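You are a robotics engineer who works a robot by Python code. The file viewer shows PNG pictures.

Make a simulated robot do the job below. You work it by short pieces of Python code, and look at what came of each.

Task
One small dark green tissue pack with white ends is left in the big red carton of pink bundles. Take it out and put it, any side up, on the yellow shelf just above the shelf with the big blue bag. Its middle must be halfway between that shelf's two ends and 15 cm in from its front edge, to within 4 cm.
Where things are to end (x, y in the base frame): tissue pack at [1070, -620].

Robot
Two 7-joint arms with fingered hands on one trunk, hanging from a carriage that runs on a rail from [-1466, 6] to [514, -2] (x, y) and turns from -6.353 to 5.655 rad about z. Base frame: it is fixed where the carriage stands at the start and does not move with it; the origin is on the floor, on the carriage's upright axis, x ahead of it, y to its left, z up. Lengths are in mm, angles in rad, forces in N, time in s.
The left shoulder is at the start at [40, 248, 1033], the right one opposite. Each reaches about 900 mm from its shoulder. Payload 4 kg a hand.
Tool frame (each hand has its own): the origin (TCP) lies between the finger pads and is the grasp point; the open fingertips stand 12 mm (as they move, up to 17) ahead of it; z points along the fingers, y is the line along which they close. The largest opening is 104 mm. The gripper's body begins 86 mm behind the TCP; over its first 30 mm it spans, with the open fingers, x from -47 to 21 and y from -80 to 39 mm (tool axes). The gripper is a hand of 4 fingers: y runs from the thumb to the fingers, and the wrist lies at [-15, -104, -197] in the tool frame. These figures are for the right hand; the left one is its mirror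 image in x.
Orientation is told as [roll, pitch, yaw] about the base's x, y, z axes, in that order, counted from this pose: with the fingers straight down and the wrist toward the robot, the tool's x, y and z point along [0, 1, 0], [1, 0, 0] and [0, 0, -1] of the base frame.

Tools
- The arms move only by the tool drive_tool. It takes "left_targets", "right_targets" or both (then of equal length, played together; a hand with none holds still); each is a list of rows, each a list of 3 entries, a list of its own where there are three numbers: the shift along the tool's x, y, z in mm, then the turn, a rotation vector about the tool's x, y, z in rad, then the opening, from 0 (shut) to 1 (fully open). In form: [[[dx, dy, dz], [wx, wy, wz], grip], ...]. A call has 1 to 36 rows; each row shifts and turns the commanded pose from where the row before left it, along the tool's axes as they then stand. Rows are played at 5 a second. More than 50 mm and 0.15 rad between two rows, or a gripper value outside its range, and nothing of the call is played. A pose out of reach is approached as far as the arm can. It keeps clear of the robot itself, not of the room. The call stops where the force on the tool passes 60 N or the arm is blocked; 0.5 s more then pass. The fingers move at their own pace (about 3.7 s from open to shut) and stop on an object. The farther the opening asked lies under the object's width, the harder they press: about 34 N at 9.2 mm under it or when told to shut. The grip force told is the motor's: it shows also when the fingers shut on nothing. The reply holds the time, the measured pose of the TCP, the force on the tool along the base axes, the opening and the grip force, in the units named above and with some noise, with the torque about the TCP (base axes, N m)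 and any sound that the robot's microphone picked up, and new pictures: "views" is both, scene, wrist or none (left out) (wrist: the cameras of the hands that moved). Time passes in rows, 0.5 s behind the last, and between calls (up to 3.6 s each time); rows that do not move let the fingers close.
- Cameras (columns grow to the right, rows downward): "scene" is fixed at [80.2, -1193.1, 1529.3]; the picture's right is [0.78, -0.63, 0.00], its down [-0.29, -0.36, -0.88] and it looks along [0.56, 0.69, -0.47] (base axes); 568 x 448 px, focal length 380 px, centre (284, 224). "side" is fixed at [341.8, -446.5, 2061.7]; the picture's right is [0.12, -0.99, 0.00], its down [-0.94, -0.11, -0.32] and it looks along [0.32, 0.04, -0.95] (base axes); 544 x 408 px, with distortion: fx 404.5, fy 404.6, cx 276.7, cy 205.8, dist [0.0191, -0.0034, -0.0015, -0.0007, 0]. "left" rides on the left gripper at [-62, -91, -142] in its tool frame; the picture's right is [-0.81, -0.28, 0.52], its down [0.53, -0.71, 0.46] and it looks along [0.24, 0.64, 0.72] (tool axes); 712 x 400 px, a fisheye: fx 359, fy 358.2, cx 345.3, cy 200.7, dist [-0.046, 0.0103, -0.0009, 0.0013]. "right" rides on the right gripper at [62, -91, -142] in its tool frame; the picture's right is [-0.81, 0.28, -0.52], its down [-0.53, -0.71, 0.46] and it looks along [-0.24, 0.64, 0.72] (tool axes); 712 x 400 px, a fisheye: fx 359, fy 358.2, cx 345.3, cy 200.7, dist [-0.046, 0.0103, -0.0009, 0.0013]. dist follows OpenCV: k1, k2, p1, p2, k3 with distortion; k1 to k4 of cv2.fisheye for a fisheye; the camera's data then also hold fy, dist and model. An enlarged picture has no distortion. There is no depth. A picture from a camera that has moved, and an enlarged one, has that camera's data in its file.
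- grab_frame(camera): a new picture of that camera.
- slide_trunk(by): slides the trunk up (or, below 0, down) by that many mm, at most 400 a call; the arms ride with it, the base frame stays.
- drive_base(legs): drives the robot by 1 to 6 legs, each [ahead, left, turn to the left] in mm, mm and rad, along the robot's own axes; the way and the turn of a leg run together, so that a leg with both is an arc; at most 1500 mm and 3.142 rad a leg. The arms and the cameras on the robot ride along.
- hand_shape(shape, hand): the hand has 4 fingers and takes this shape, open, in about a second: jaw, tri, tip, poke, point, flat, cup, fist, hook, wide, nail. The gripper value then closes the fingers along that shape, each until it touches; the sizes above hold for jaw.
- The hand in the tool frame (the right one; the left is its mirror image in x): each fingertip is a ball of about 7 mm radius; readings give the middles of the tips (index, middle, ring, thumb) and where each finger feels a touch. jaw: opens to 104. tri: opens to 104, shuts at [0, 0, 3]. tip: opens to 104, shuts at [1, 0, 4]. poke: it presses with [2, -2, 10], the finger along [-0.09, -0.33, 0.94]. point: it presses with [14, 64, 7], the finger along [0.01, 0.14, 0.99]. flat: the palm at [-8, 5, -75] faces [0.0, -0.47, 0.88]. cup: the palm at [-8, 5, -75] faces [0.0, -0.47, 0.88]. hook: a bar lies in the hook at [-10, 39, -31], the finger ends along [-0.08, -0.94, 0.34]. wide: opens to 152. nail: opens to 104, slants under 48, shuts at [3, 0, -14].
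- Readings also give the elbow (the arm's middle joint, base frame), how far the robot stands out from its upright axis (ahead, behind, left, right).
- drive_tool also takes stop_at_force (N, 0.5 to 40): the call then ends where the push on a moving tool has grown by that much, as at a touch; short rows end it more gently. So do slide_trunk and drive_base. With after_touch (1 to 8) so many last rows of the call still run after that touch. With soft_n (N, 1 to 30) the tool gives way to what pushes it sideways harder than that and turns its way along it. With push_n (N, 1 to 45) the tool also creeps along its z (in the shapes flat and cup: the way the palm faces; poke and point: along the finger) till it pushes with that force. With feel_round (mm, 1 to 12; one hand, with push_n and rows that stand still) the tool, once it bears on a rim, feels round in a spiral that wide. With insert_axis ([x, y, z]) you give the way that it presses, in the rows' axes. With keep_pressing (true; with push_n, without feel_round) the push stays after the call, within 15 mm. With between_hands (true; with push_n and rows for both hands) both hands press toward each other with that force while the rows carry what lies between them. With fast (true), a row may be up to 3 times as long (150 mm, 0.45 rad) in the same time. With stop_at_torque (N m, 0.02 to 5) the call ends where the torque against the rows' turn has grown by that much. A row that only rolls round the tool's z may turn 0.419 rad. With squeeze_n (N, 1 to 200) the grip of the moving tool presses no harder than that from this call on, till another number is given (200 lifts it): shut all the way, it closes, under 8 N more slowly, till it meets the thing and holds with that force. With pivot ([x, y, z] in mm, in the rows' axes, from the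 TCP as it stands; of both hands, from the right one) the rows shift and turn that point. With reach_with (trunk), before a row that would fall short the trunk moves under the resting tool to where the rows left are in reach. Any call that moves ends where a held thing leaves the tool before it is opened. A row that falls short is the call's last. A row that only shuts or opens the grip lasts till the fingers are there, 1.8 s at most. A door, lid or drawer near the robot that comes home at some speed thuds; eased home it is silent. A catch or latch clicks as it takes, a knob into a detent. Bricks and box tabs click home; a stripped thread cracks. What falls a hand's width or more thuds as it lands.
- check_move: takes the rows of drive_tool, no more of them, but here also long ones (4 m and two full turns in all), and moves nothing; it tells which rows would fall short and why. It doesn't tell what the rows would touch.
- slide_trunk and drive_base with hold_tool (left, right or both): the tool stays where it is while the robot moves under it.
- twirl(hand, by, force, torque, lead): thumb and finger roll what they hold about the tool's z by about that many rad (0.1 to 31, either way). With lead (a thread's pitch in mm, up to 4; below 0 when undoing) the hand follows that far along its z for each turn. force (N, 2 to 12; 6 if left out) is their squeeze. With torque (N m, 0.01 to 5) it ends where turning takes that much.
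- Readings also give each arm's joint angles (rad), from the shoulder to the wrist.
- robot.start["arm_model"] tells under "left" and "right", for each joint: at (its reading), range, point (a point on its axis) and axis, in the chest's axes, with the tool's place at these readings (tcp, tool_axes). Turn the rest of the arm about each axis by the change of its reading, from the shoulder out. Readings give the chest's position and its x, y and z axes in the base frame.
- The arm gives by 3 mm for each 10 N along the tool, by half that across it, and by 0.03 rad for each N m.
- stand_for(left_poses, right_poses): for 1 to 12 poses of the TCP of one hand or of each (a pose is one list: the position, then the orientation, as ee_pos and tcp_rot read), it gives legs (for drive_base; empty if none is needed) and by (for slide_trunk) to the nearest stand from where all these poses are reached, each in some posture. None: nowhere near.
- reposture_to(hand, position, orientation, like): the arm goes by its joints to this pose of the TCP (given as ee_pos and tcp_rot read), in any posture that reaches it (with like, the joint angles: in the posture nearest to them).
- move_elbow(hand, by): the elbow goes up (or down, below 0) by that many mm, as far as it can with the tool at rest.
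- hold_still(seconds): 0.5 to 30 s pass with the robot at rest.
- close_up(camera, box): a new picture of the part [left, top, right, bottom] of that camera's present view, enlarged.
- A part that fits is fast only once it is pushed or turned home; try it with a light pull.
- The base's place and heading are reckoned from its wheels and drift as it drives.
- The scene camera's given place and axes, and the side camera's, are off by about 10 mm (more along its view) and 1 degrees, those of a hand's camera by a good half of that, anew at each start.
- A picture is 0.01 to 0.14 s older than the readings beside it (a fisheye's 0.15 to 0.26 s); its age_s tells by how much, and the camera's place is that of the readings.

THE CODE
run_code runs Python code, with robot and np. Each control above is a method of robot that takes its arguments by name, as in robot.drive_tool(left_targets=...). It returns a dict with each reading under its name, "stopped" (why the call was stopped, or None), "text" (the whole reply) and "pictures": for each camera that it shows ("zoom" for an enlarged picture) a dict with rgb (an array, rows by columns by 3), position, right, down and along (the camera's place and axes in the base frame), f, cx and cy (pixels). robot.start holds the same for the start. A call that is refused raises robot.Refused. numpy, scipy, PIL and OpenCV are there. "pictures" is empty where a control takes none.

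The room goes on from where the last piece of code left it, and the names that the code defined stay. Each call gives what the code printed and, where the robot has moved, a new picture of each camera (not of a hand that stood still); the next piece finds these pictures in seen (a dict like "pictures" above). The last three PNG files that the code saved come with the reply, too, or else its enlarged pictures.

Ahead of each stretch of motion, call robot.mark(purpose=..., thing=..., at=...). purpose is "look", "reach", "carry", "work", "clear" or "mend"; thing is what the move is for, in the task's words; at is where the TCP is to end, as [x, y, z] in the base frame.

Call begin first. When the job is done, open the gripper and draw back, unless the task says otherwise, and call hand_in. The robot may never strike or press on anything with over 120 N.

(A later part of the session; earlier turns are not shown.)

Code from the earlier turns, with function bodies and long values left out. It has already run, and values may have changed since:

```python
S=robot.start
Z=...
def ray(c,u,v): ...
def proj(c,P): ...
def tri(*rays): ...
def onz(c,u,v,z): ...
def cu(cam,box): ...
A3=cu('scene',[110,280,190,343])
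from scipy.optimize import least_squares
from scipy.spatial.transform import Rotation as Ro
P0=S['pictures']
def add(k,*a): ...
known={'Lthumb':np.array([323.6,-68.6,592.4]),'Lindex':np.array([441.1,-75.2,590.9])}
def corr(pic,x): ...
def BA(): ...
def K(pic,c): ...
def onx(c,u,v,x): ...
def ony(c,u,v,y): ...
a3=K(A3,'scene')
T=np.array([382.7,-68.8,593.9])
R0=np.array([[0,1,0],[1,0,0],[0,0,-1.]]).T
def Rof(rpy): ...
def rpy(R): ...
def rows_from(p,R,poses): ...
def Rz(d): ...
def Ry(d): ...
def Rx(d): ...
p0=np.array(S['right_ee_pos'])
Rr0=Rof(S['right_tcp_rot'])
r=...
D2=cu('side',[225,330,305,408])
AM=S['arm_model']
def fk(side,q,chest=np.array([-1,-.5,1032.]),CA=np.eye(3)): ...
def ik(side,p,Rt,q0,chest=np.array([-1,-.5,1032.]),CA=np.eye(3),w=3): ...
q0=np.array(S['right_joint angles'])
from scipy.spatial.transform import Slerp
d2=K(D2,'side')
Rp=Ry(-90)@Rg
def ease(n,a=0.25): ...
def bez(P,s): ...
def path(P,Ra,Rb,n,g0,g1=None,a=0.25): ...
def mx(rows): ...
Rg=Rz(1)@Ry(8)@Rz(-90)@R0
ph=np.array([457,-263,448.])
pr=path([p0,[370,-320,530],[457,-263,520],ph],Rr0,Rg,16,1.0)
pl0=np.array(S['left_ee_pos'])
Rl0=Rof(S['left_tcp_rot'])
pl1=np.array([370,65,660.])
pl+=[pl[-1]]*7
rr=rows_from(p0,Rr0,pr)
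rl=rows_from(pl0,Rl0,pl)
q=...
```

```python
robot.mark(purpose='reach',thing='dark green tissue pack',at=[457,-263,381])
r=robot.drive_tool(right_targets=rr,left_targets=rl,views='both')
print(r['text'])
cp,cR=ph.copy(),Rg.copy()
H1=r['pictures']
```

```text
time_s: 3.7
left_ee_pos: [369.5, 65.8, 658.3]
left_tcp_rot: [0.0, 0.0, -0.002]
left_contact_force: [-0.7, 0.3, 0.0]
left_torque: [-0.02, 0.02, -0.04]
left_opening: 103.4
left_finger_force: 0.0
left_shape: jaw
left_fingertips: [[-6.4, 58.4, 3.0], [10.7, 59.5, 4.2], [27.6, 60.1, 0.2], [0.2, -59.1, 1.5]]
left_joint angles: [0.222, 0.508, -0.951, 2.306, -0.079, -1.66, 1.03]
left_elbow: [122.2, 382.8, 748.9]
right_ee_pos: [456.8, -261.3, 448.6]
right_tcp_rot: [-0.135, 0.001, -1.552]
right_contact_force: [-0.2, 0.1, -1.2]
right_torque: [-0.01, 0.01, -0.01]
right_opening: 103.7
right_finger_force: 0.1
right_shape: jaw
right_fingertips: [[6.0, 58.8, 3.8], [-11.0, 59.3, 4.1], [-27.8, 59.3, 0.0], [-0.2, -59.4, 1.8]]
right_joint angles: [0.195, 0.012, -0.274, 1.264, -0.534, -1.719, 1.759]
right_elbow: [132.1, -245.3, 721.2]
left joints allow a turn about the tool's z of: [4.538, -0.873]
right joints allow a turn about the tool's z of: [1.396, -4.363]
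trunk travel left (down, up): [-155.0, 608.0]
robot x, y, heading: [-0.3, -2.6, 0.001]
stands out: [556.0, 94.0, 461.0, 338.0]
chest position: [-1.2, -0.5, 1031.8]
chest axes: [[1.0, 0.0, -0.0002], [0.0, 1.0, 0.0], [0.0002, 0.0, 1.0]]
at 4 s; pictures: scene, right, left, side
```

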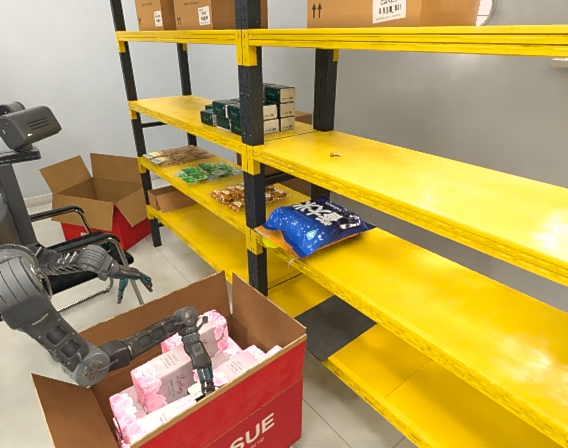

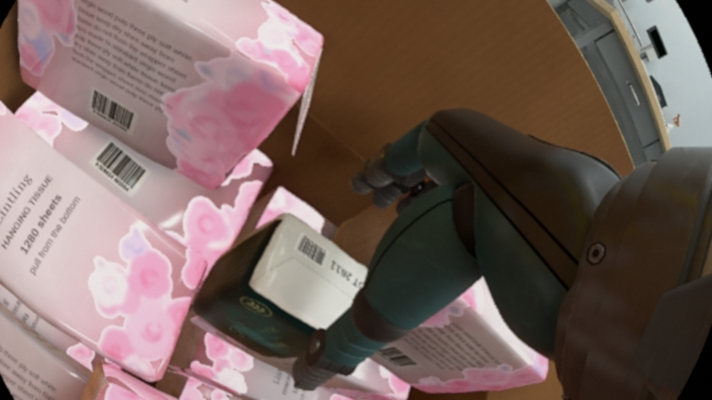

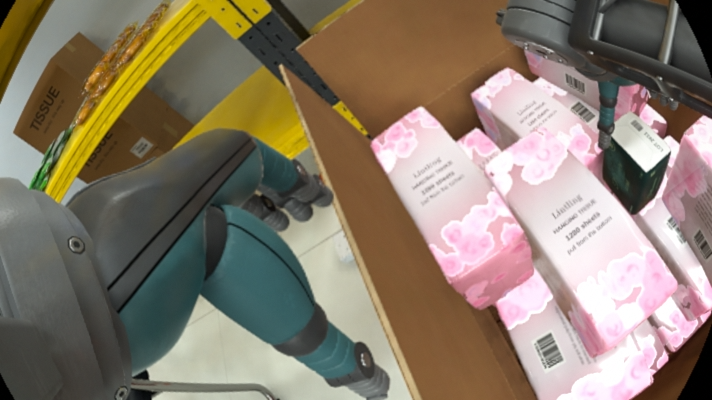

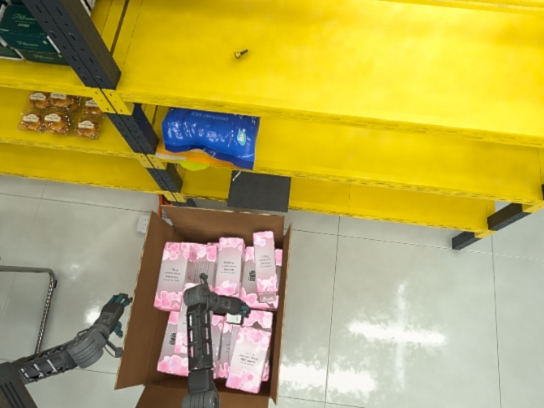

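```python
E1=cu('right',[175,180,395,400])
E2=cu('left',[570,90,700,220])
E3=cu('scene',[170,350,240,405])
pts={'pp':[486.9,-233.6,407.2],'pm':[487.5,-290.4,405.6],'mm':[405.1,-291.6,406.7],'mp':[405.4,-235.1,406.8],'bar':[462.2,-276.1,409.6]}
for k,v in pts.items(): print(k,proj(K(E1,'right'),v).round(),proj(K(E2,'left'),v).round(),proj(K(E3,'scene'),v).round())
```

```text
pp [[288. 324.]] [[131. 344.]] [[303. 219.]]
pm [[401. 107.]] [[244. 279.]] [[367. 302.]]
mm [[652. 287.]] [[436. 368.]] [[198. 403.]]
mp [[593. 505.]] [[293. 441.]] [[139. 316.]]
bar [[471. 212.]] [[266. 316.]] [[300. 304.]]
at 4 s; pictures: 033_zoom.png, 034_zoom.png, 035_zoom.png
```

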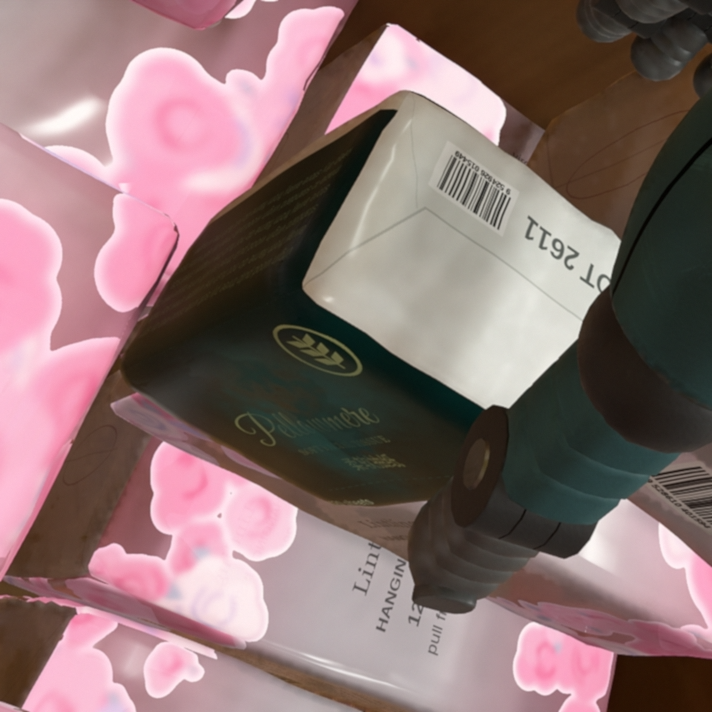

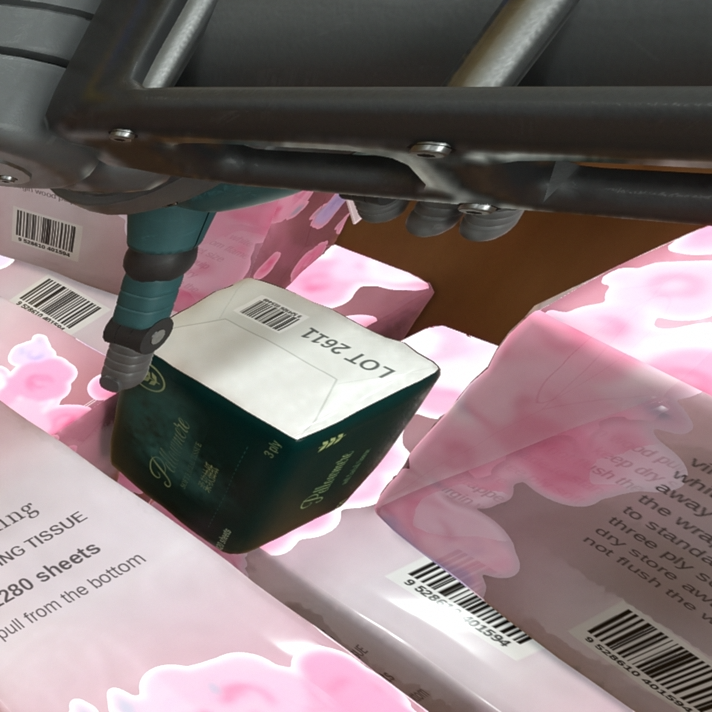

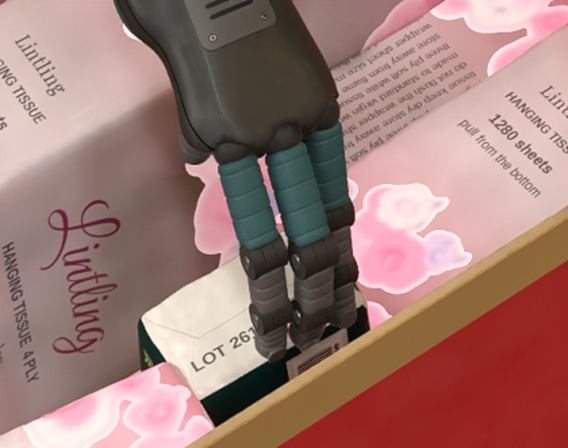

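```python
add('bar',('right',E1,(474,190),4),('left',E2,(270,315),3))
add('foldA',('left',E2,(337,380),3))
add('foldB',('right',E1,(425,208),4),('left',E2,(226,320),3),('left',Z['left'],(202,250),2),('right',Z['right'],(486,301),2),('side',Z['side'],(240,167),2))
add('botpp',('right',E1,(120,368),8),('left',E2,(111,462),6))
add('botmp',('left',E2,(232,553),6))
def tips(r,side='right'):
    return np.array(r[side+'_ee_pos'])+np.array(r[side+'_fingertips'])@Rof(r[side+'_tcp_rot']).T
t=tips(r);print(t.round(1))
known['Rthumb']=t[3];known['Rring']=t[2]
add('Rthumb',('left',E2,(120,372),6),('right',E1,(445,582),12))
add('Rring',('scene',E3,(273,346),5))
CX=BA()
```

```text
[[ 463.3 -320.   444. ]
 [ 446.5 -320.8  446. ]
 [ 430.4 -321.1  452.3]
 [ 455.2 -201.9  446.9]]
cost 15.990401249891399 71
scene [ 1.0937 -8.8698 -3.4766  0.022  -0.002   0.0022]
side [-2.5365 -0.607  10.4561 -0.0004  0.0013 -0.0023]
left [ 4.2089 -5.4325 -5.4978  0.0072 -0.0046  0.0002]
right [ 1.6819 -0.0104 -1.6777  0.0017 -0.0001  0.0029]
bar [ 461.2 -280.6  414.3] [0.9 0.9 1.7]
bigNear corner [ 394.  -300.9  448.6] [1.3 1.  2.2]
botmp [ 403.9 -241.1  289.5] [1.9 1.5 3.9]
botpp [ 486.5 -244.2  285. ] [2.2 3.1 8.8]
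brBL [ 921.4  136.7 1016.2] [5.9 6.6 6.2]
brBR [ 921.2   51.5 1018.1] [4.9 5.  4.9]
brTR [ 923.5   52.5 1134.3] [5.1 5.2 4.9]
flapFL [789.6  52.6 588.4] [3.6 3.3 4.2]
flapFR [ 803.7 -418.2  590.2] [3.4 3.2 5. ]
flapL [765.2  84.9 593.7] [3.5 3.4 4.2]
flapR [ 780.2 -448.4  596.9] [3.3 3.1 4.9]
foldA [ 419.3 -268.9  414.6] [1.  1.  1.9]
foldB [ 471.1 -268.6  414.8] [0.9 0.9 1.8]
mm [ 404.2 -295.9  411.4] [1.3 1.4 2.7]
mp [ 404.4 -240.   412.1] [1.3 1.2 2.3]
pm [ 486.2 -294.7  410.4] [1.6 1.2 2.4]
pp [ 485.4 -238.5  412.2] [1.6 1.3 2.5]
screwhead [1066.  -249.3 1143.8] [5.7 4.6 5. ]
screwtip [1086.7 -274.2 1142.9] [5.9 4.6 5.1]
at 4 s; pictures: none, as the robot has not moved
```

```python
cp=np.array(r['right_ee_pos'])
pg=np.array([455,-267.5,385.])
pp_=path([cp,[455,-267.5,425],pg],cR,cR,6,1.0,0.85)
rows=rows_from(cp,cR,pp_)+[[[0,0,0],[0,0,0],0.0]]+[[[0,0,0],[0,0,0],0.0]]*2
print(mx(rows))
robot.mark(purpose='reach',thing='dark green tissue pack',at=list(map(float,pg)))
r=robot.drive_tool(right_targets=rows,squeeze_n=14,views='both')
print(r['text']);cp=pg.copy()
G1=cu('left',[570,90,700,220])
G2=cu('right',[200,140,460,400])
```

```text
(np.float64(14.7), np.float64(0.0))
time_s: 10.0
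left_ee_pos: [369.6, 66.0, 658.3]
left_tcp_rot: [0.0, 0.0, -0.002]
left_contact_force: [0.0, -0.1, -0.4]
left_mean force: [0.13, 0.1, 0.01]
left_torque: [0.01, 0.02, -0.01]
left_opening: 103.4
left_finger_force: 0.0
left_shape: jaw
left_fingertips: [[-6.4, 58.4, 3.0], [10.7, 59.5, 4.2], [27.6, 60.1, 0.2], [0.2, -59.1, 1.5]]
left_joint angles: [0.222, 0.508, -0.951, 2.306, -0.079, -1.66, 1.03]
left_elbow: [122.2, 382.8, 748.9]
right_ee_pos: [455.6, -269.1, 384.5]
right_tcp_rot: [-0.138, 0.002, -1.552]
right_contact_force: [-0.5, 0.4, -0.6]
right_mean force: [-0.62, -0.43, 0.02]
right_torque: [-0.05, 0.02, 0.06]
right_opening: 9.5
right_finger_force: 13.9
right_shape: jaw
right_fingertips: [[1.7, -1.3, 2.9], [-10.5, 0.1, 4.1], [-27.8, 2.1, 1.0], [2.2, -34.5, 2.8]]
right_joint angles: [0.26, -0.009, -0.264, 0.979, -0.538, -1.531, 1.859]
right_elbow: [153.7, -236.2, 726.6]
right joints allow a turn about the tool's z of: [0.524, -3.316]
trunk travel left (down, up): [-155.0, 608.0]
robot x, y, heading: [-0.3, -2.6, 0.001]
stands out: [554.0, 94.0, 461.0, 311.0]
chest position: [-1.2, -0.4, 1031.8]
chest axes: [[1.0, 0.0, -0.0001], [0.0, 1.0, 0.0001], [0.0001, -0.0001, 1.0]]
at 10 s; pictures: scene, right, side, 037_zoom.png, 038_zoom.png
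```

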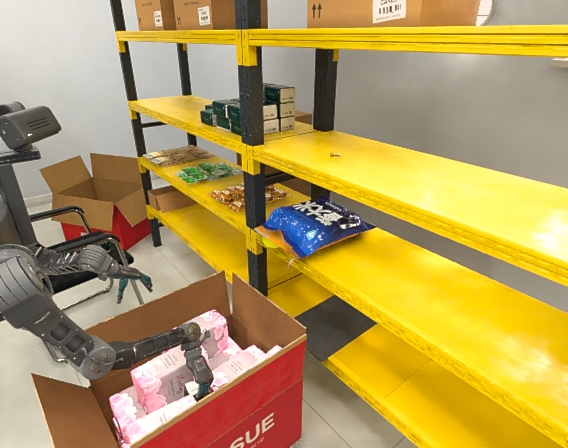

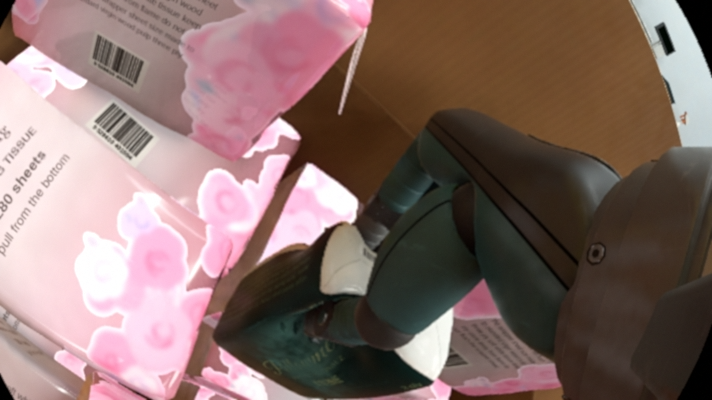

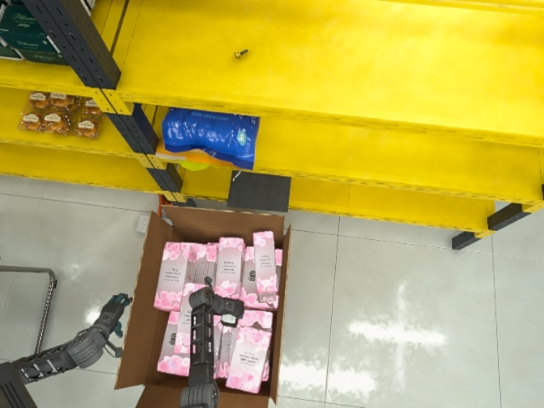

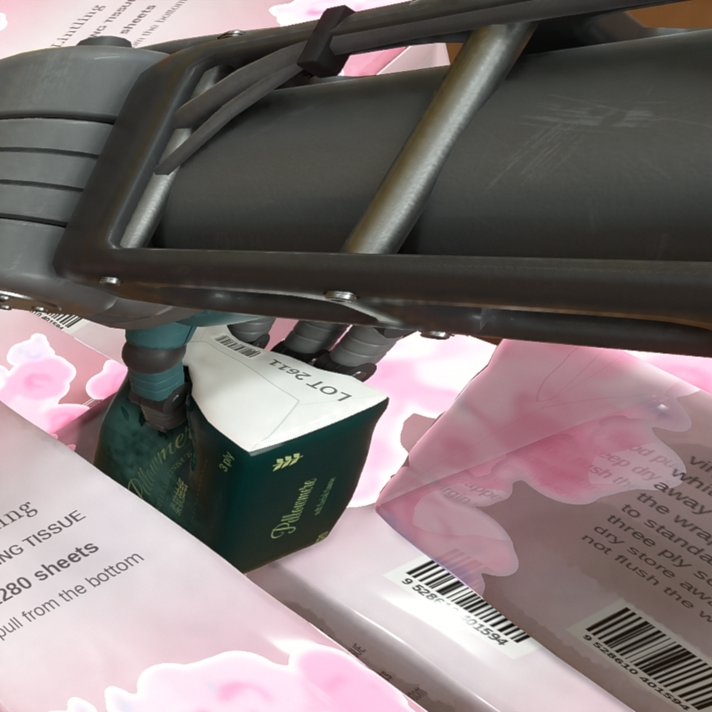

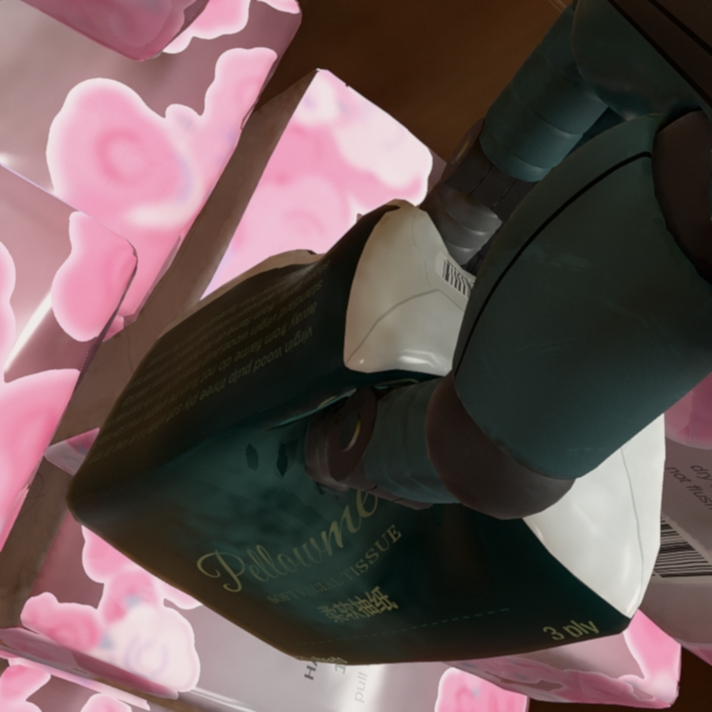

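```python
G3=cu('side',[195,280,275,340])
G4=cu('scene',[165,355,235,410])
print('botmp',tri(ray(K(G1,'left'),240,575),ray(K(G2,'right'),315,663)))
print('botpp',tri(ray(K(G1,'left'),95,462),ray(K(G2,'right'),67,508)))
print('mp',tri(ray(K(G1,'left'),247,455),ray(K(G2,'right'),630,622)))
```

```text
botmp (array([ 391.9, -221.5,  299.9]), [8.0, 8.0])
botpp (array([ 479.6, -218.9,  316.3]), [3.7, 3.7])
mp (array([ 408.2, -221.3,  413.6]), [0.4, 0.4])
at 14 s; pictures: 040_zoom.png, 041_zoom.png
```

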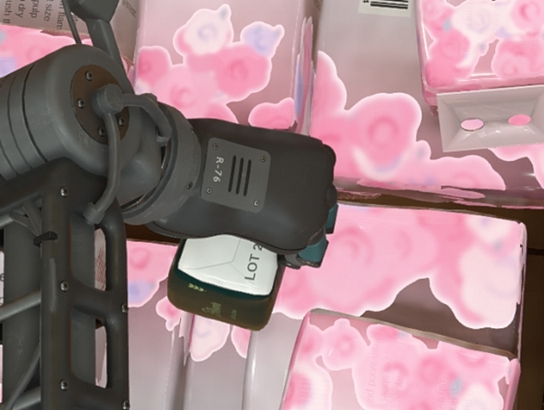

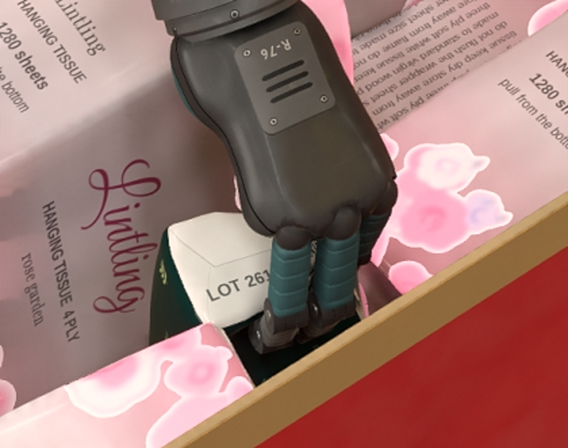

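```python
qn=np.array(r['right_joint angles'])
Rp=Ry(8)@np.array([[0,0,1],[0,-1,0],[1,0,0.]]).T
for up,fw in [(330,330),(400,330),(330,380)]:
    ch=np.array([-1,-.5,1032.+up]);a=cp+[0,0,up];b=np.array([920-fw,-637,1250.])
    q=qn.copy();print('up',up,'fw',fw)
    for i,(p,Rt,g) in enumerate(path([a,a+[0,0,180],b-[30,-60,150],b],cR,Rp,20,0)):
        q,e=ik('right',p,Rt,q,ch)
        if i%4==3:
            pts=fk('right',q,ch)[2];print(p.round(),q.round(2),round(e,1),'elbow',pts[3].round(),'wrist',pts[5].round())
    ch[0]+=fw
    for p in ([980,-637,1240],[1032,-637,1186],[880,-637,1230]):
        q,e=ik('right',np.array(p),Rp,q,ch);pts=fk('right',q,ch)[2];print(p,q.round(2),round(e,1),'elbow',pts[3].round(),'wrist',pts[5].round())
```

```text
up 330 fw 330
[ 460. -283.  789.] [ 0.07  0.06 -0.26  1.45 -0.56 -1.6   1.84] 0.0 elbow [  91. -262. 1041.] wrist [ 430. -179.  984.]
[ 490. -370.  925.] [-0.08  0.23 -0.1   1.91 -0.49 -1.49  1.82] 0.0 elbow [  44. -318. 1044.] wrist [ 389. -266. 1096.]
[ 534. -492. 1061.] [-0.08  0.37  0.21  2.04 -0.26 -1.24  1.81] 0.0 elbow [  45. -373. 1061.] wrist [ 376. -388. 1181.]
[ 574. -601. 1187.] [ 0.04  0.49  0.43  1.91 -0.06 -0.92  1.84] 0.0 elbow [  79. -413. 1083.] wrist [ 384. -497. 1240.]
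[ 590. -637. 1250.] [ 0.14  0.52  0.48  1.82 -0.02 -0.76  1.89] 0.0 elbow [ 104. -421. 1093.] wrist [ 393. -533. 1263.]
[980, -637, 1240] [ 0.32  0.49  0.37  1.61 -0.12 -0.69  1.9 ] 0.0 elbow [ 486. -412. 1105.] wrist [ 783. -533. 1253.]
[1032, -637, 1186] [ 0.46  0.41  0.34  1.33 -0.29 -0.5   1.94] 0.0 elbow [ 525. -386. 1111.] wrist [ 835. -533. 1199.]
[880, -637, 1230] [ 0.    0.46  0.57  1.92  0.02 -0.72  1.85] 0.0 elbow [ 396. -408. 1079.] wrist [ 683. -533. 1242.]
up 400 fw 330
[ 460. -283.  855.] [ 0.07  0.06 -0.26  1.43 -0.56 -1.59  1.85] 0.0 elbow [  92. -262. 1111.] wrist [ 430. -179. 1051.]
[ 490. -370.  973.] [-0.09  0.22 -0.11  1.86 -0.5  -1.44  1.86] 0.0 elbow [  41. -318. 1113.] wrist [ 389. -266. 1143.]
[ 534. -492. 1083.] [-0.13  0.38  0.17  1.95 -0.31 -1.13  1.91] 0.0 elbow [  31. -373. 1131.] wrist [ 376. -388. 1204.]
[ 574. -601. 1190.] [-0.04  0.48  0.38  1.82 -0.16 -0.77  1.99] 0.0 elbow [  55. -409. 1149.] wrist [ 384. -497. 1244.]
[ 590. -637. 1250.] [ 0.04  0.49  0.44  1.74 -0.15 -0.6   2.05] 0.0 elbow [  79. -414. 1154.] wrist [ 393. -533. 1263.]
[980, -637, 1240] [ 0.25  0.46  0.35  1.52 -0.25 -0.54  2.05] 0.0 elbow [ 467. -403. 1162.] wrist [ 783. -533. 1253.]
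[1032, -637, 1186] [ 0.44  0.35  0.37  1.2  -0.46 -0.33  2.08] 0.1 elbow [ 522. -371. 1171.] wrist [ 835. -533. 1199.]
[880, -637, 1230] [-0.09  0.44  0.52  1.82 -0.12 -0.55  2.03] 0.1 elbow [ 370. -402. 1144.] wrist [ 683. -533. 1242.]
up 330 fw 380
[ 458. -283.  789.] [ 0.06  0.07 -0.26  1.45 -0.56 -1.6   1.84] 0.0 elbow [  89. -262. 1040.] wrist [ 427. -179.  984.]
[ 474. -370.  925.] [-0.13  0.23 -0.09  1.96 -0.49 -1.49  1.83] 0.0 elbow [  28. -320. 1044.] wrist [ 373. -266. 1096.]
[ 500. -492. 1061.] [-0.19  0.37  0.26  2.14 -0.24 -1.24  1.82] 0.0 elbow [  10. -374. 1062.] wrist [ 342. -388. 1181.]
[ 527. -601. 1187.] [-0.12  0.48  0.53  2.04  0.   -0.93  1.84] 0.0 elbow [  33. -413. 1080.] wrist [ 336. -497. 1240.]
[ 540. -637. 1250.] [-0.03  0.51  0.59  1.96  0.05 -0.78  1.88] 0.0 elbow [  57. -422. 1086.] wrist [ 343. -533. 1263.]
[980, -637, 1240] [ 0.16  0.5   0.46  1.78 -0.05 -0.73  1.89] 0.0 elbow [ 490. -417. 1092.] wrist [ 783. -533. 1253.]
[1032, -637, 1186] [ 0.29  0.42  0.39  1.54 -0.19 -0.56  1.92] 0.0 elbow [ 529. -392. 1091.] wrist [ 835. -533. 1199.]
[880, -637, 1230] [-0.15  0.44  0.68  2.05  0.11 -0.73  1.84] 0.0 elbow [ 399. -404. 1076.] wrist [ 683. -533. 1243.]
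at 14 s; pictures: none, as the robot has not moved
```

```python
robot.mark(purpose='carry',thing='dark green tissue pack',at=[1032,-637,1186])
r=robot.slide_trunk(by=330)
print(r['text'])
I1=cu('left',[570,90,700,220])
I2=cu('right',[200,140,460,400])
u,v=proj(K(P0['scene'],'scene'),np.array(r['right_ee_pos'])-[0,0,20])[0]
I3=cu('scene',[int(u-45),int(v-36),int(u+45),int(v+36)])
```

```text
time_s: 18.2
left_ee_pos: [370.0, 66.1, 988.6]
left_tcp_rot: [0.0, 0.0, -0.002]
left_contact_force: [-0.2, 0.6, 0.2]
left_torque: [-0.01, -0.02, -0.02]
left_opening: 103.4
left_finger_force: 0.0
left_shape: jaw
left_fingertips: [[-6.4, 58.4, 3.0], [10.7, 59.5, 4.2], [27.6, 60.1, 0.2], [0.2, -59.1, 1.5]]
left_joint angles: [0.218, 0.508, -0.951, 2.302, -0.08, -1.655, 1.028]
left_elbow: [120.4, 382.7, 1079.3]
right_ee_pos: [454.4, -268.6, 713.4]
right_tcp_rot: [-0.138, 0.002, -1.552]
right_contact_force: [-0.8, -0.2, -1.8]
right_torque: [-0.03, -0.04, 0.0]
right_opening: 4.6
right_finger_force: 13.8
right_shape: jaw
right_fingertips: [[2.1, -1.9, 2.4], [-11.0, -1.7, 2.4], [-28.1, 0.7, 0.2], [3.2, -28.0, 3.2]]
right_joint angles: [0.26, -0.003, -0.274, 0.976, -0.525, -1.532, 1.866]
right_elbow: [153.4, -238.0, 1056.9]
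trunk travel left (down, up): [-485.0, 278.0]
robot x, y, heading: [-0.3, -2.6, 0.001]
stands out: [554.0, 94.0, 461.0, 311.0]
chest position: [-0.1, 1.1, 1363.3]
chest axes: [[1.0, 0.0, -0.0001], [0.0, 1.0, 0.0], [0.0001, 0.0, 1.0]]
at 18 s; pictures: scene, right, left, side, 043_zoom.png, 044_zoom.png, 045_zoom.png
```

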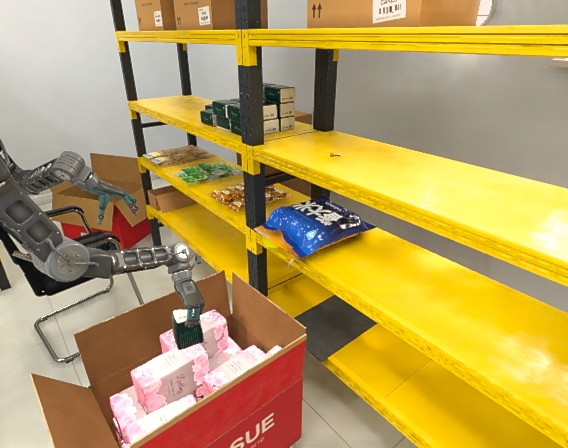

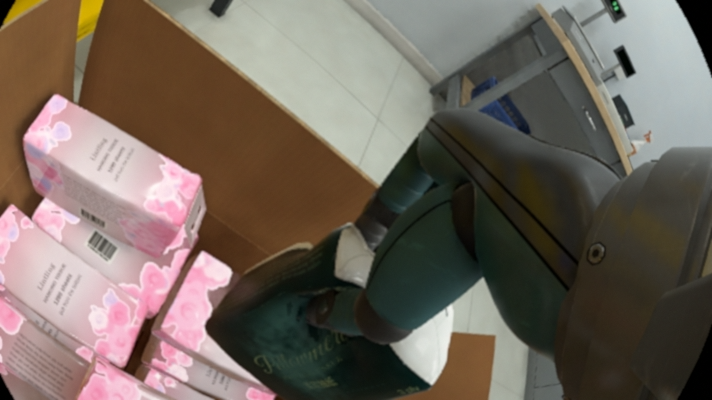

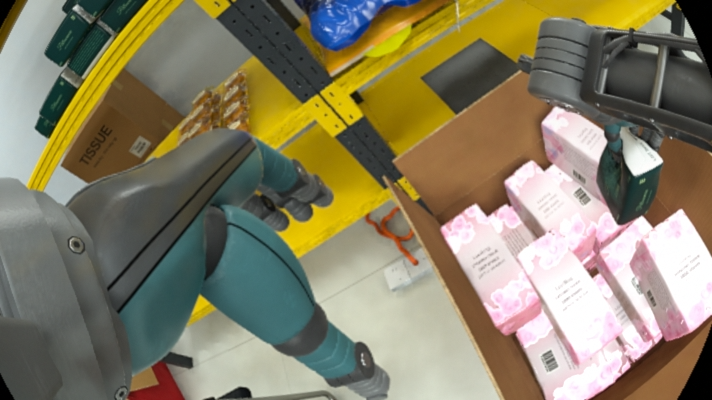

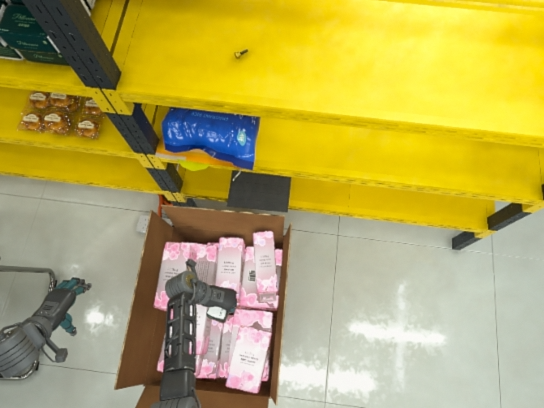

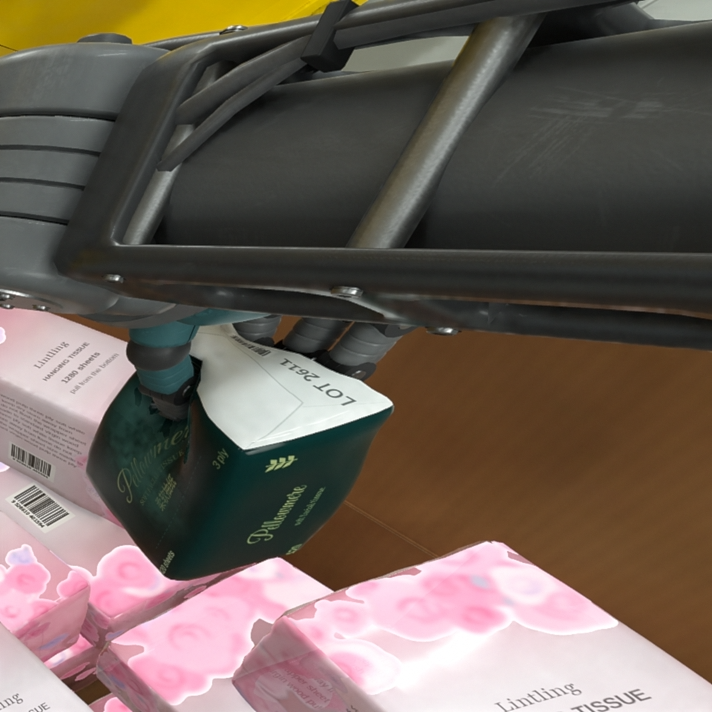

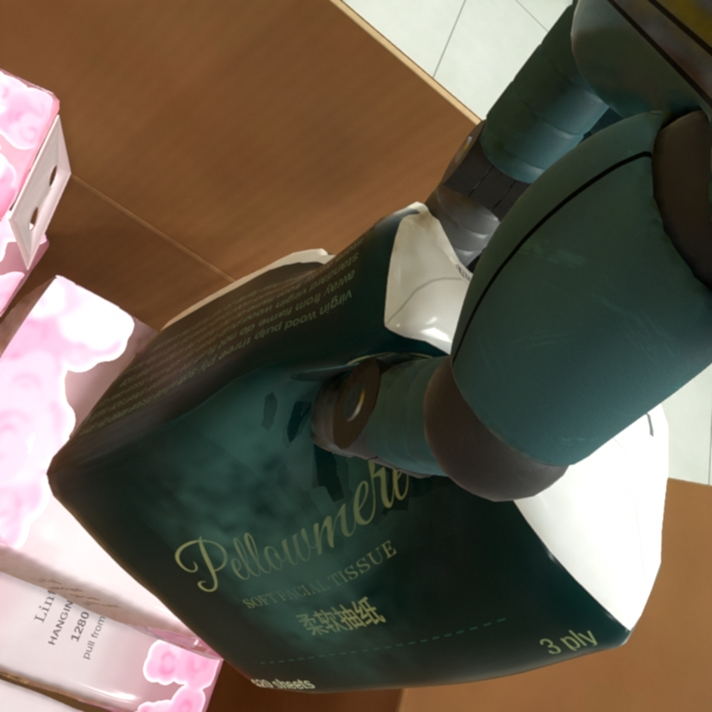

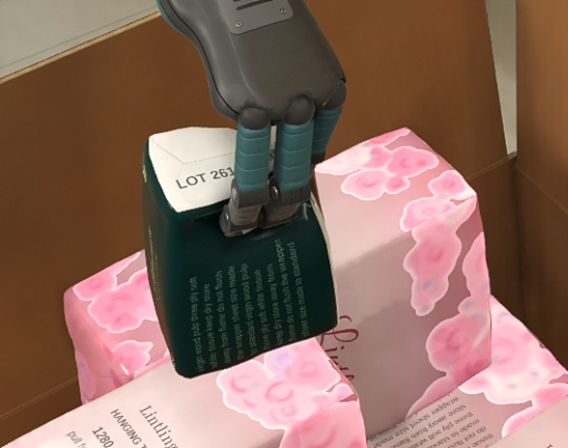

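```python
pm_=np.array(r['right_ee_pos']);Rm=Rof(r['right_tcp_rot'])
i1,i2,i3=K(I1,'left'),K(I2,'right'),K(I3,'scene')
for n,rs in {'botmp':[ray(i1,172,580),ray(i2,265,690)],'botpp':[ray(i1,86,470),ray(i2,48,472)],'mp':[ray(i1,244,451),ray(i2,629,630),ray(i3,148,137)],'mm':[ray(i1,393,405),ray(i3,175,213)],'botmm':[ray(i3,180,377),ray(i1,305,545)],'botpm':[ray(i3,337,328),ray(i2,160,335)]}.items():
    P,e=tri(*rs);print(n,P,e,'tool',(Rm.T@(P-pm_)).round(1))
a=pm_.copy();b=np.array([590,-645,1250.])
pc=path([a,a+[0,0,180],b-[30,-60,150],b],cR,Rp,22,0)
rows=rows_from(a,cR,pc);print(mx(rows))
print(robot.check_move(right_targets=rows)['text'])
```

```text
botmp [ 404.6 -206.3  626.8] [0.8, 0.8] tool [-36.2 -63.1  92.6]
botpp [ 484.4 -224.9  628.7] [1.0, 1.0] tool [ 42.2 -43.   79.7]
mp [ 409.1 -220.4  746.4] [1.0, 1.0, 1.4] tool [-48.5 -49.1 -26.5]
mm [ 398.6 -273.7  739.6] [1.9, 1.9] tool [-59.    4.  -18.3]
botmm [ 389.8 -263.8  627.5] [1.1, 1.1] tool [-52.1  -5.8  94. ]
botpm [ 473.4 -274.3  617.7] [0.4, 0.4] tool [31.9  6.2 92.2]
(np.float64(43.5), np.float64(0.087))
every row is in reach
right fingertips at the last pose, as now bent (base frame): [[593.0, -643.0, 1253.0], [592.0, -643.0, 1240.0], [587.0, -646.0, 1222.0], [594.0, -617.0, 1254.0]]
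at 22 s; pictures: scene, side
```

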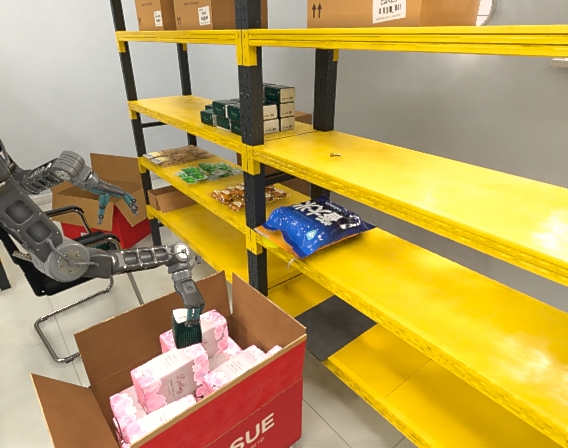

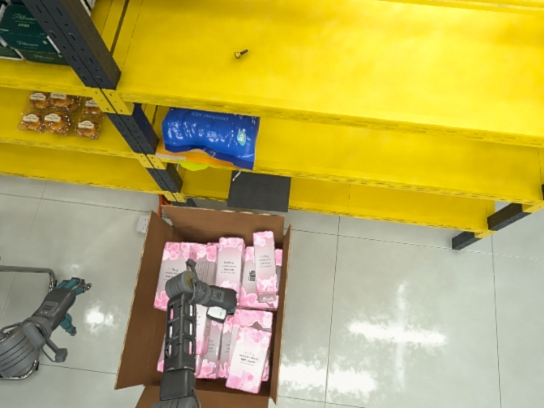

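```python
def place_R(up,yaw=0):
    up=np.array(up,float);up/=np.linalg.norm(up)
    f=np.array([0,0,1.]);f-=up*(f@up);f/=np.linalg.norm(f)
    return Rz(yaw)@np.stack([f,np.cross(up,f),up])
Rp=place_R([1,0.18,-0.11]);print(Rp.round(2))
b=np.array([590,-642,1255.])
pc=path([a,a+[0,0,180],b-[30,-60,150],b],cR,Rp,22,0)
rows=rows_from(a,cR,pc);print(mx(rows))
r=robot.drive_tool(right_targets=rows,squeeze_n=12)
print(r['text']);cR=Rp.copy()
J2=cu('right',[200,140,460,400])
u,v=proj(K(P0['scene'],'scene'),np.array(r['right_ee_pos'])+[10,20,0])[0]
J3=cu('scene',[int(u-70),int(v-55),int(u+70),int(v+55)])
u,v=proj(K(P0['side'],'side'),np.array(r['right_ee_pos'])+[10,20,0])[0]
J4=cu('side',[int(u-72),int(v-54),int(u+72),int(v+54)])
```

```text
[[ 0.11  0.02  0.99]
 [ 0.18 -0.98  0.  ]
 [ 0.98  0.18 -0.11]]
(np.float64(43.7), np.float64(0.089))
time_s: 26.7
left_ee_pos: [368.9, 65.9, 989.2]
left_tcp_rot: [0.0, 0.0, -0.002]
left_contact_force: [0.0, -0.2, 0.3]
left_torque: [-0.01, -0.01, 0.0]
left_opening: 103.4
left_finger_force: 0.1
left_shape: jaw
left_fingertips: [[-6.4, 58.4, 3.0], [10.7, 59.5, 4.2], [27.6, 60.1, 0.2], [0.2, -59.1, 1.5]]
left_joint angles: [0.218, 0.508, -0.949, 2.304, -0.08, -1.658, 1.028]
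left_elbow: [123.2, 385.5, 1078.9]
right_ee_pos: [589.2, -641.8, 1253.8]
right_tcp_rot: [1.457, -0.171, -1.548]
right_contact_force: [-0.2, 0.0, -1.1]
right_torque: [-0.01, 0.08, 0.01]
right_opening: 4.7
right_finger_force: 12.5
right_shape: jaw
right_fingertips: [[5.6, -1.3, 3.4], [-11.0, -1.7, 2.4], [-28.1, 0.7, 0.2], [3.2, -28.0, 3.2]]
right_joint angles: [0.021, 0.654, 0.422, 1.785, -0.175, -0.593, 2.091]
right_elbow: [71.6, -457.3, 1113.9]
right joints allow a turn about the tool's z of: [2.793, -5.585]
trunk travel left (down, up): [-485.0, 278.0]
robot x, y, heading: [-0.3, -2.6, 0.001]
stands out: [603.0, 94.0, 461.0, 687.0]
chest position: [-0.1, 1.2, 1363.3]
chest axes: [[1.0, 0.0, -0.0001], [0.0, 1.0, 0.0001], [0.0001, -0.0001, 1.0]]
at 27 s; pictures: scene, right, side, 050_zoom.png, 051_zoom.png, 052_zoom.png
```

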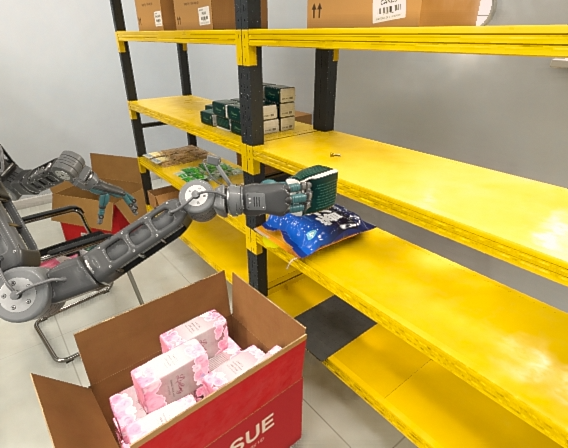

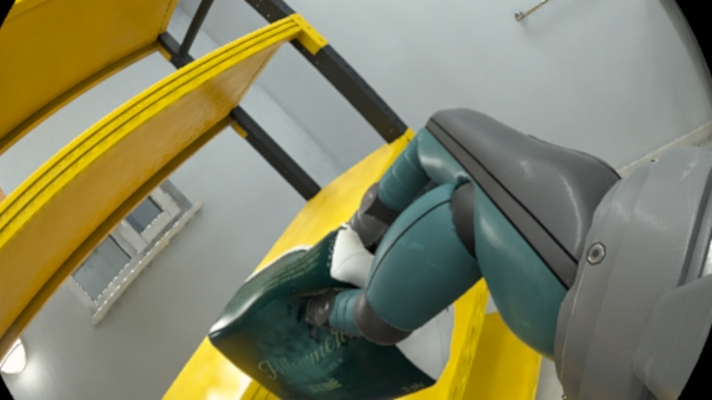

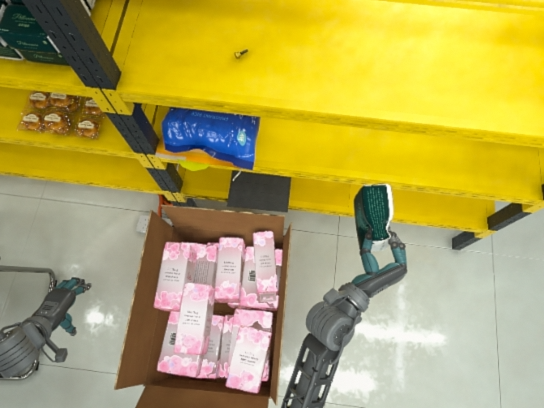

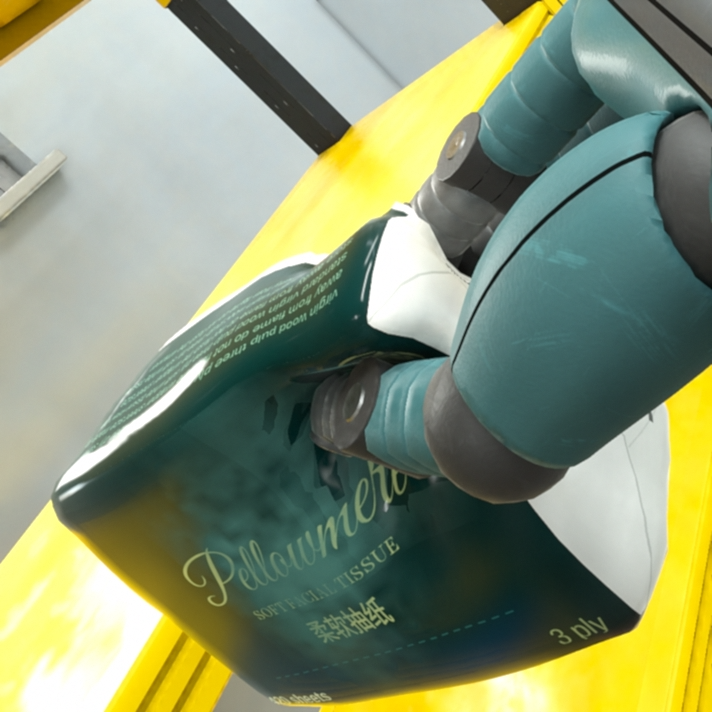

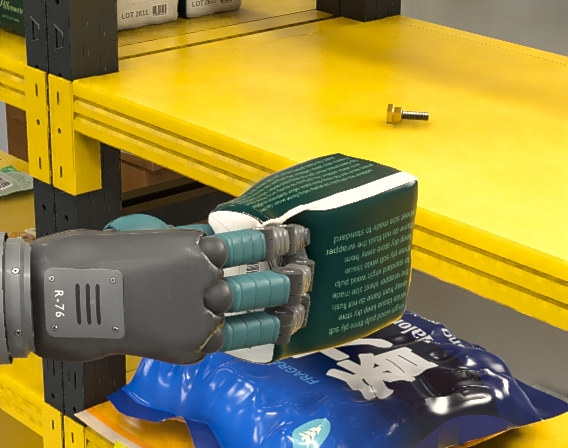

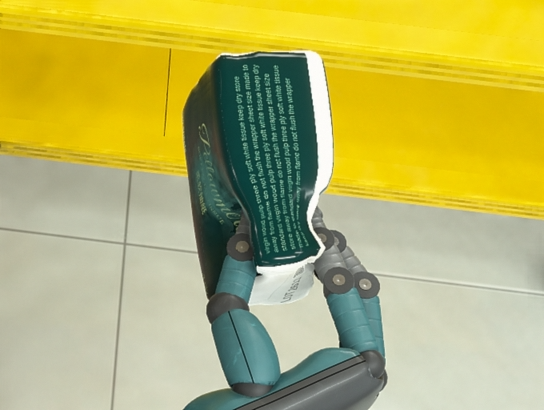

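```python
pm_=np.array(r['right_ee_pos']);Rm=Rof(r['right_tcp_rot'])
add('c_farTL',('side',J4,(220,54),3),('scene',J3,(335,153),3),('right',J2,(54,500),8))
add('c_farTR',('side',J4,(320,53),3),('scene',J3,(418,180),3))
add('c_nearTL',('side',J4,(256,270),3),('scene',J3,(211,212),3),('right',J2,(369,322),6))
add('c_nearTR',('side',J4,(318,258),3),('scene',J3,(265,224),3),('right',J2,(402,206),8))
add('c_farBL',('side',J4,(184,112),4),('right',J2,(272,700),10))
CX=BA()
j2,j3,j4=K(J2,'right'),K(J3,'scene'),K(J4,'side')
print('far bottom right',ony(j3,407,321,-640),'near bottom right',ony(j3,272,364,-650))
Hc=K(seen['right'],'right')
print('right post foot on shelf',onx(Hc,408,129,921),onz(Hc,408,129,1134))
```

```text
cost 20.054412365011203 82
scene [  3.72   -14.9764  -8.0884   0.0191  -0.0027   0.0026]
side [ 0.2468 -0.8795  8.4753 -0.0005  0.0003 -0.0002]
left [ 4.2912 -5.4616 -5.8478  0.0074 -0.0051  0.0009]
right [ 2.0718 -0.519  -2.4451 -0.0007 -0.0005  0.0026]
bar [ 461.1 -280.7  414.2] [0.9 0.9 1.6]
bigNear corner [ 393.8 -300.9  448.7] [1.2 1.  2.2]
botmp [ 403.7 -241.   289. ] [1.8 1.5 3.8]
botpp [ 486.3 -243.8  285. ] [2.2 3.  8.8]
brBL [ 921.9  134.7 1018.9] [5.6 6.4 5.9]
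brBR [ 921.5   49.3 1020.9] [4.6 4.8 4.5]
brTR [ 923.6   50.  1137.4] [4.9 4.9 4.3]
c_farBL [ 667.8 -581.2 1199.6] [4.6 2.3 4.5]
c_farTL [ 673.9 -586.9 1274.4] [3.4 1.8 2. ]
c_farTR [ 683.7 -641.6 1270.5] [3.5 2.3 2.5]
c_nearTL [ 558.5 -612.5 1271.8] [2.7 1.9 1.6]
c_nearTR [ 568.2 -644.4 1273.3] [2.7 2.1 1.7]
flapFL [790.5  52.5 588.7] [3.2 3.2 4.2]
flapFR [ 804.  -419.7  591.8] [3.2 2.8 4.9]
flapL [766.2  84.9 594. ] [3.2 3.3 4.2]
flapR [ 780.5 -450.   598.5] [3.1 2.7 4.7]
foldA [ 419.1 -269.   414.6] [1.  0.9 1.8]
foldB [ 471.  -268.7  414.8] [0.9 0.9 1.7]
mm [ 404.1 -296.1  411.1] [1.3 1.4 2.6]
mp [ 404.2 -240.   412.1] [1.3 1.2 2.3]
pm [ 486.2 -294.9  410.2] [1.6 1.2 2.3]
pp [ 485.4 -238.5  412. ] [1.6 1.3 2.4]
screwhead [1065.4 -252.4 1147.3] [5.6 3.7 3.9]
screwtip [1086.  -277.3 1146.3] [5.7 3.6 4. ]
far bottom right [ 682.4 -640.  1185.2] near bottom right [ 570.4 -650.  1195.6]
right post foot on shelf [  921.  -1329.2  1145.3] [  952.4 -1381.8  1134. ]
at 27 s; pictures: none, as the robot has not moved
```

```python
robot.mark(purpose='carry',thing='dark green tissue pack',at=[1039,-642,1196])
r=robot.drive_base(legs=[[330,0,0]])
print(r['text'])
K1=robot.grab_frame(camera='right')['pictures']['right']
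u,v=proj(K(P0['scene'],'scene'),np.array(r['right_ee_pos'])+[10,20,-20])[0]
J3=cu('scene',[int(u-70),int(v-55),int(u+70),int(v+55)])
u,v=proj(K(P0['side'],'side'),np.array(r['right_ee_pos'])+[10,20,0])[0]
J4=cu('side',[int(u-72),int(v-54),int(u+72),int(v+54)])
```

```text
time_s: 29.4
left_ee_pos: [697.2, 65.0, 988.5]
left_tcp_rot: [0.0, 0.0, -0.002]
left_contact_force: [0.8, 0.5, 0.0]
left_torque: [-0.04, -0.01, -0.02]
left_opening: 103.4
left_finger_force: 0.0
left_shape: jaw
left_fingertips: [[-6.4, 58.4, 3.0], [10.7, 59.5, 4.2], [27.6, 60.1, 0.2], [0.2, -59.1, 1.5]]
left_joint angles: [0.218, 0.508, -0.949, 2.304, -0.08, -1.658, 1.028]
left_elbow: [449.4, 380.6, 1080.7]
right_ee_pos: [916.2, -641.2, 1255.0]
right_tcp_rot: [1.457, -0.171, -1.548]
right_contact_force: [0.5, 0.9, -1.4]
right_torque: [-0.03, 0.05, 0.0]
right_opening: 4.7
right_finger_force: 12.5
right_shape: jaw
right_fingertips: [[5.6, -1.3, 3.4], [-11.0, -1.7, 2.4], [-28.1, 0.7, 0.2], [3.2, -28.0, 3.2]]
right_joint angles: [0.021, 0.654, 0.422, 1.787, -0.175, -0.595, 2.091]
right_elbow: [400.2, -455.9, 1112.9]
trunk travel left (down, up): [-485.0, 278.0]
robot x, y, heading: [325.3, -2.3, 0.002]
stands out: [603.0, 94.0, 461.0, 687.0]
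chest position: [326.7, -0.9, 1363.5]
chest axes: [[1.0, 0.0001, 0.0001], [-0.0001, 1.0, 0.0003], [-0.0001, -0.0003, 1.0]]
at 30 s; pictures: scene, right, left, side, 056_zoom.png, 057_zoom.png
```

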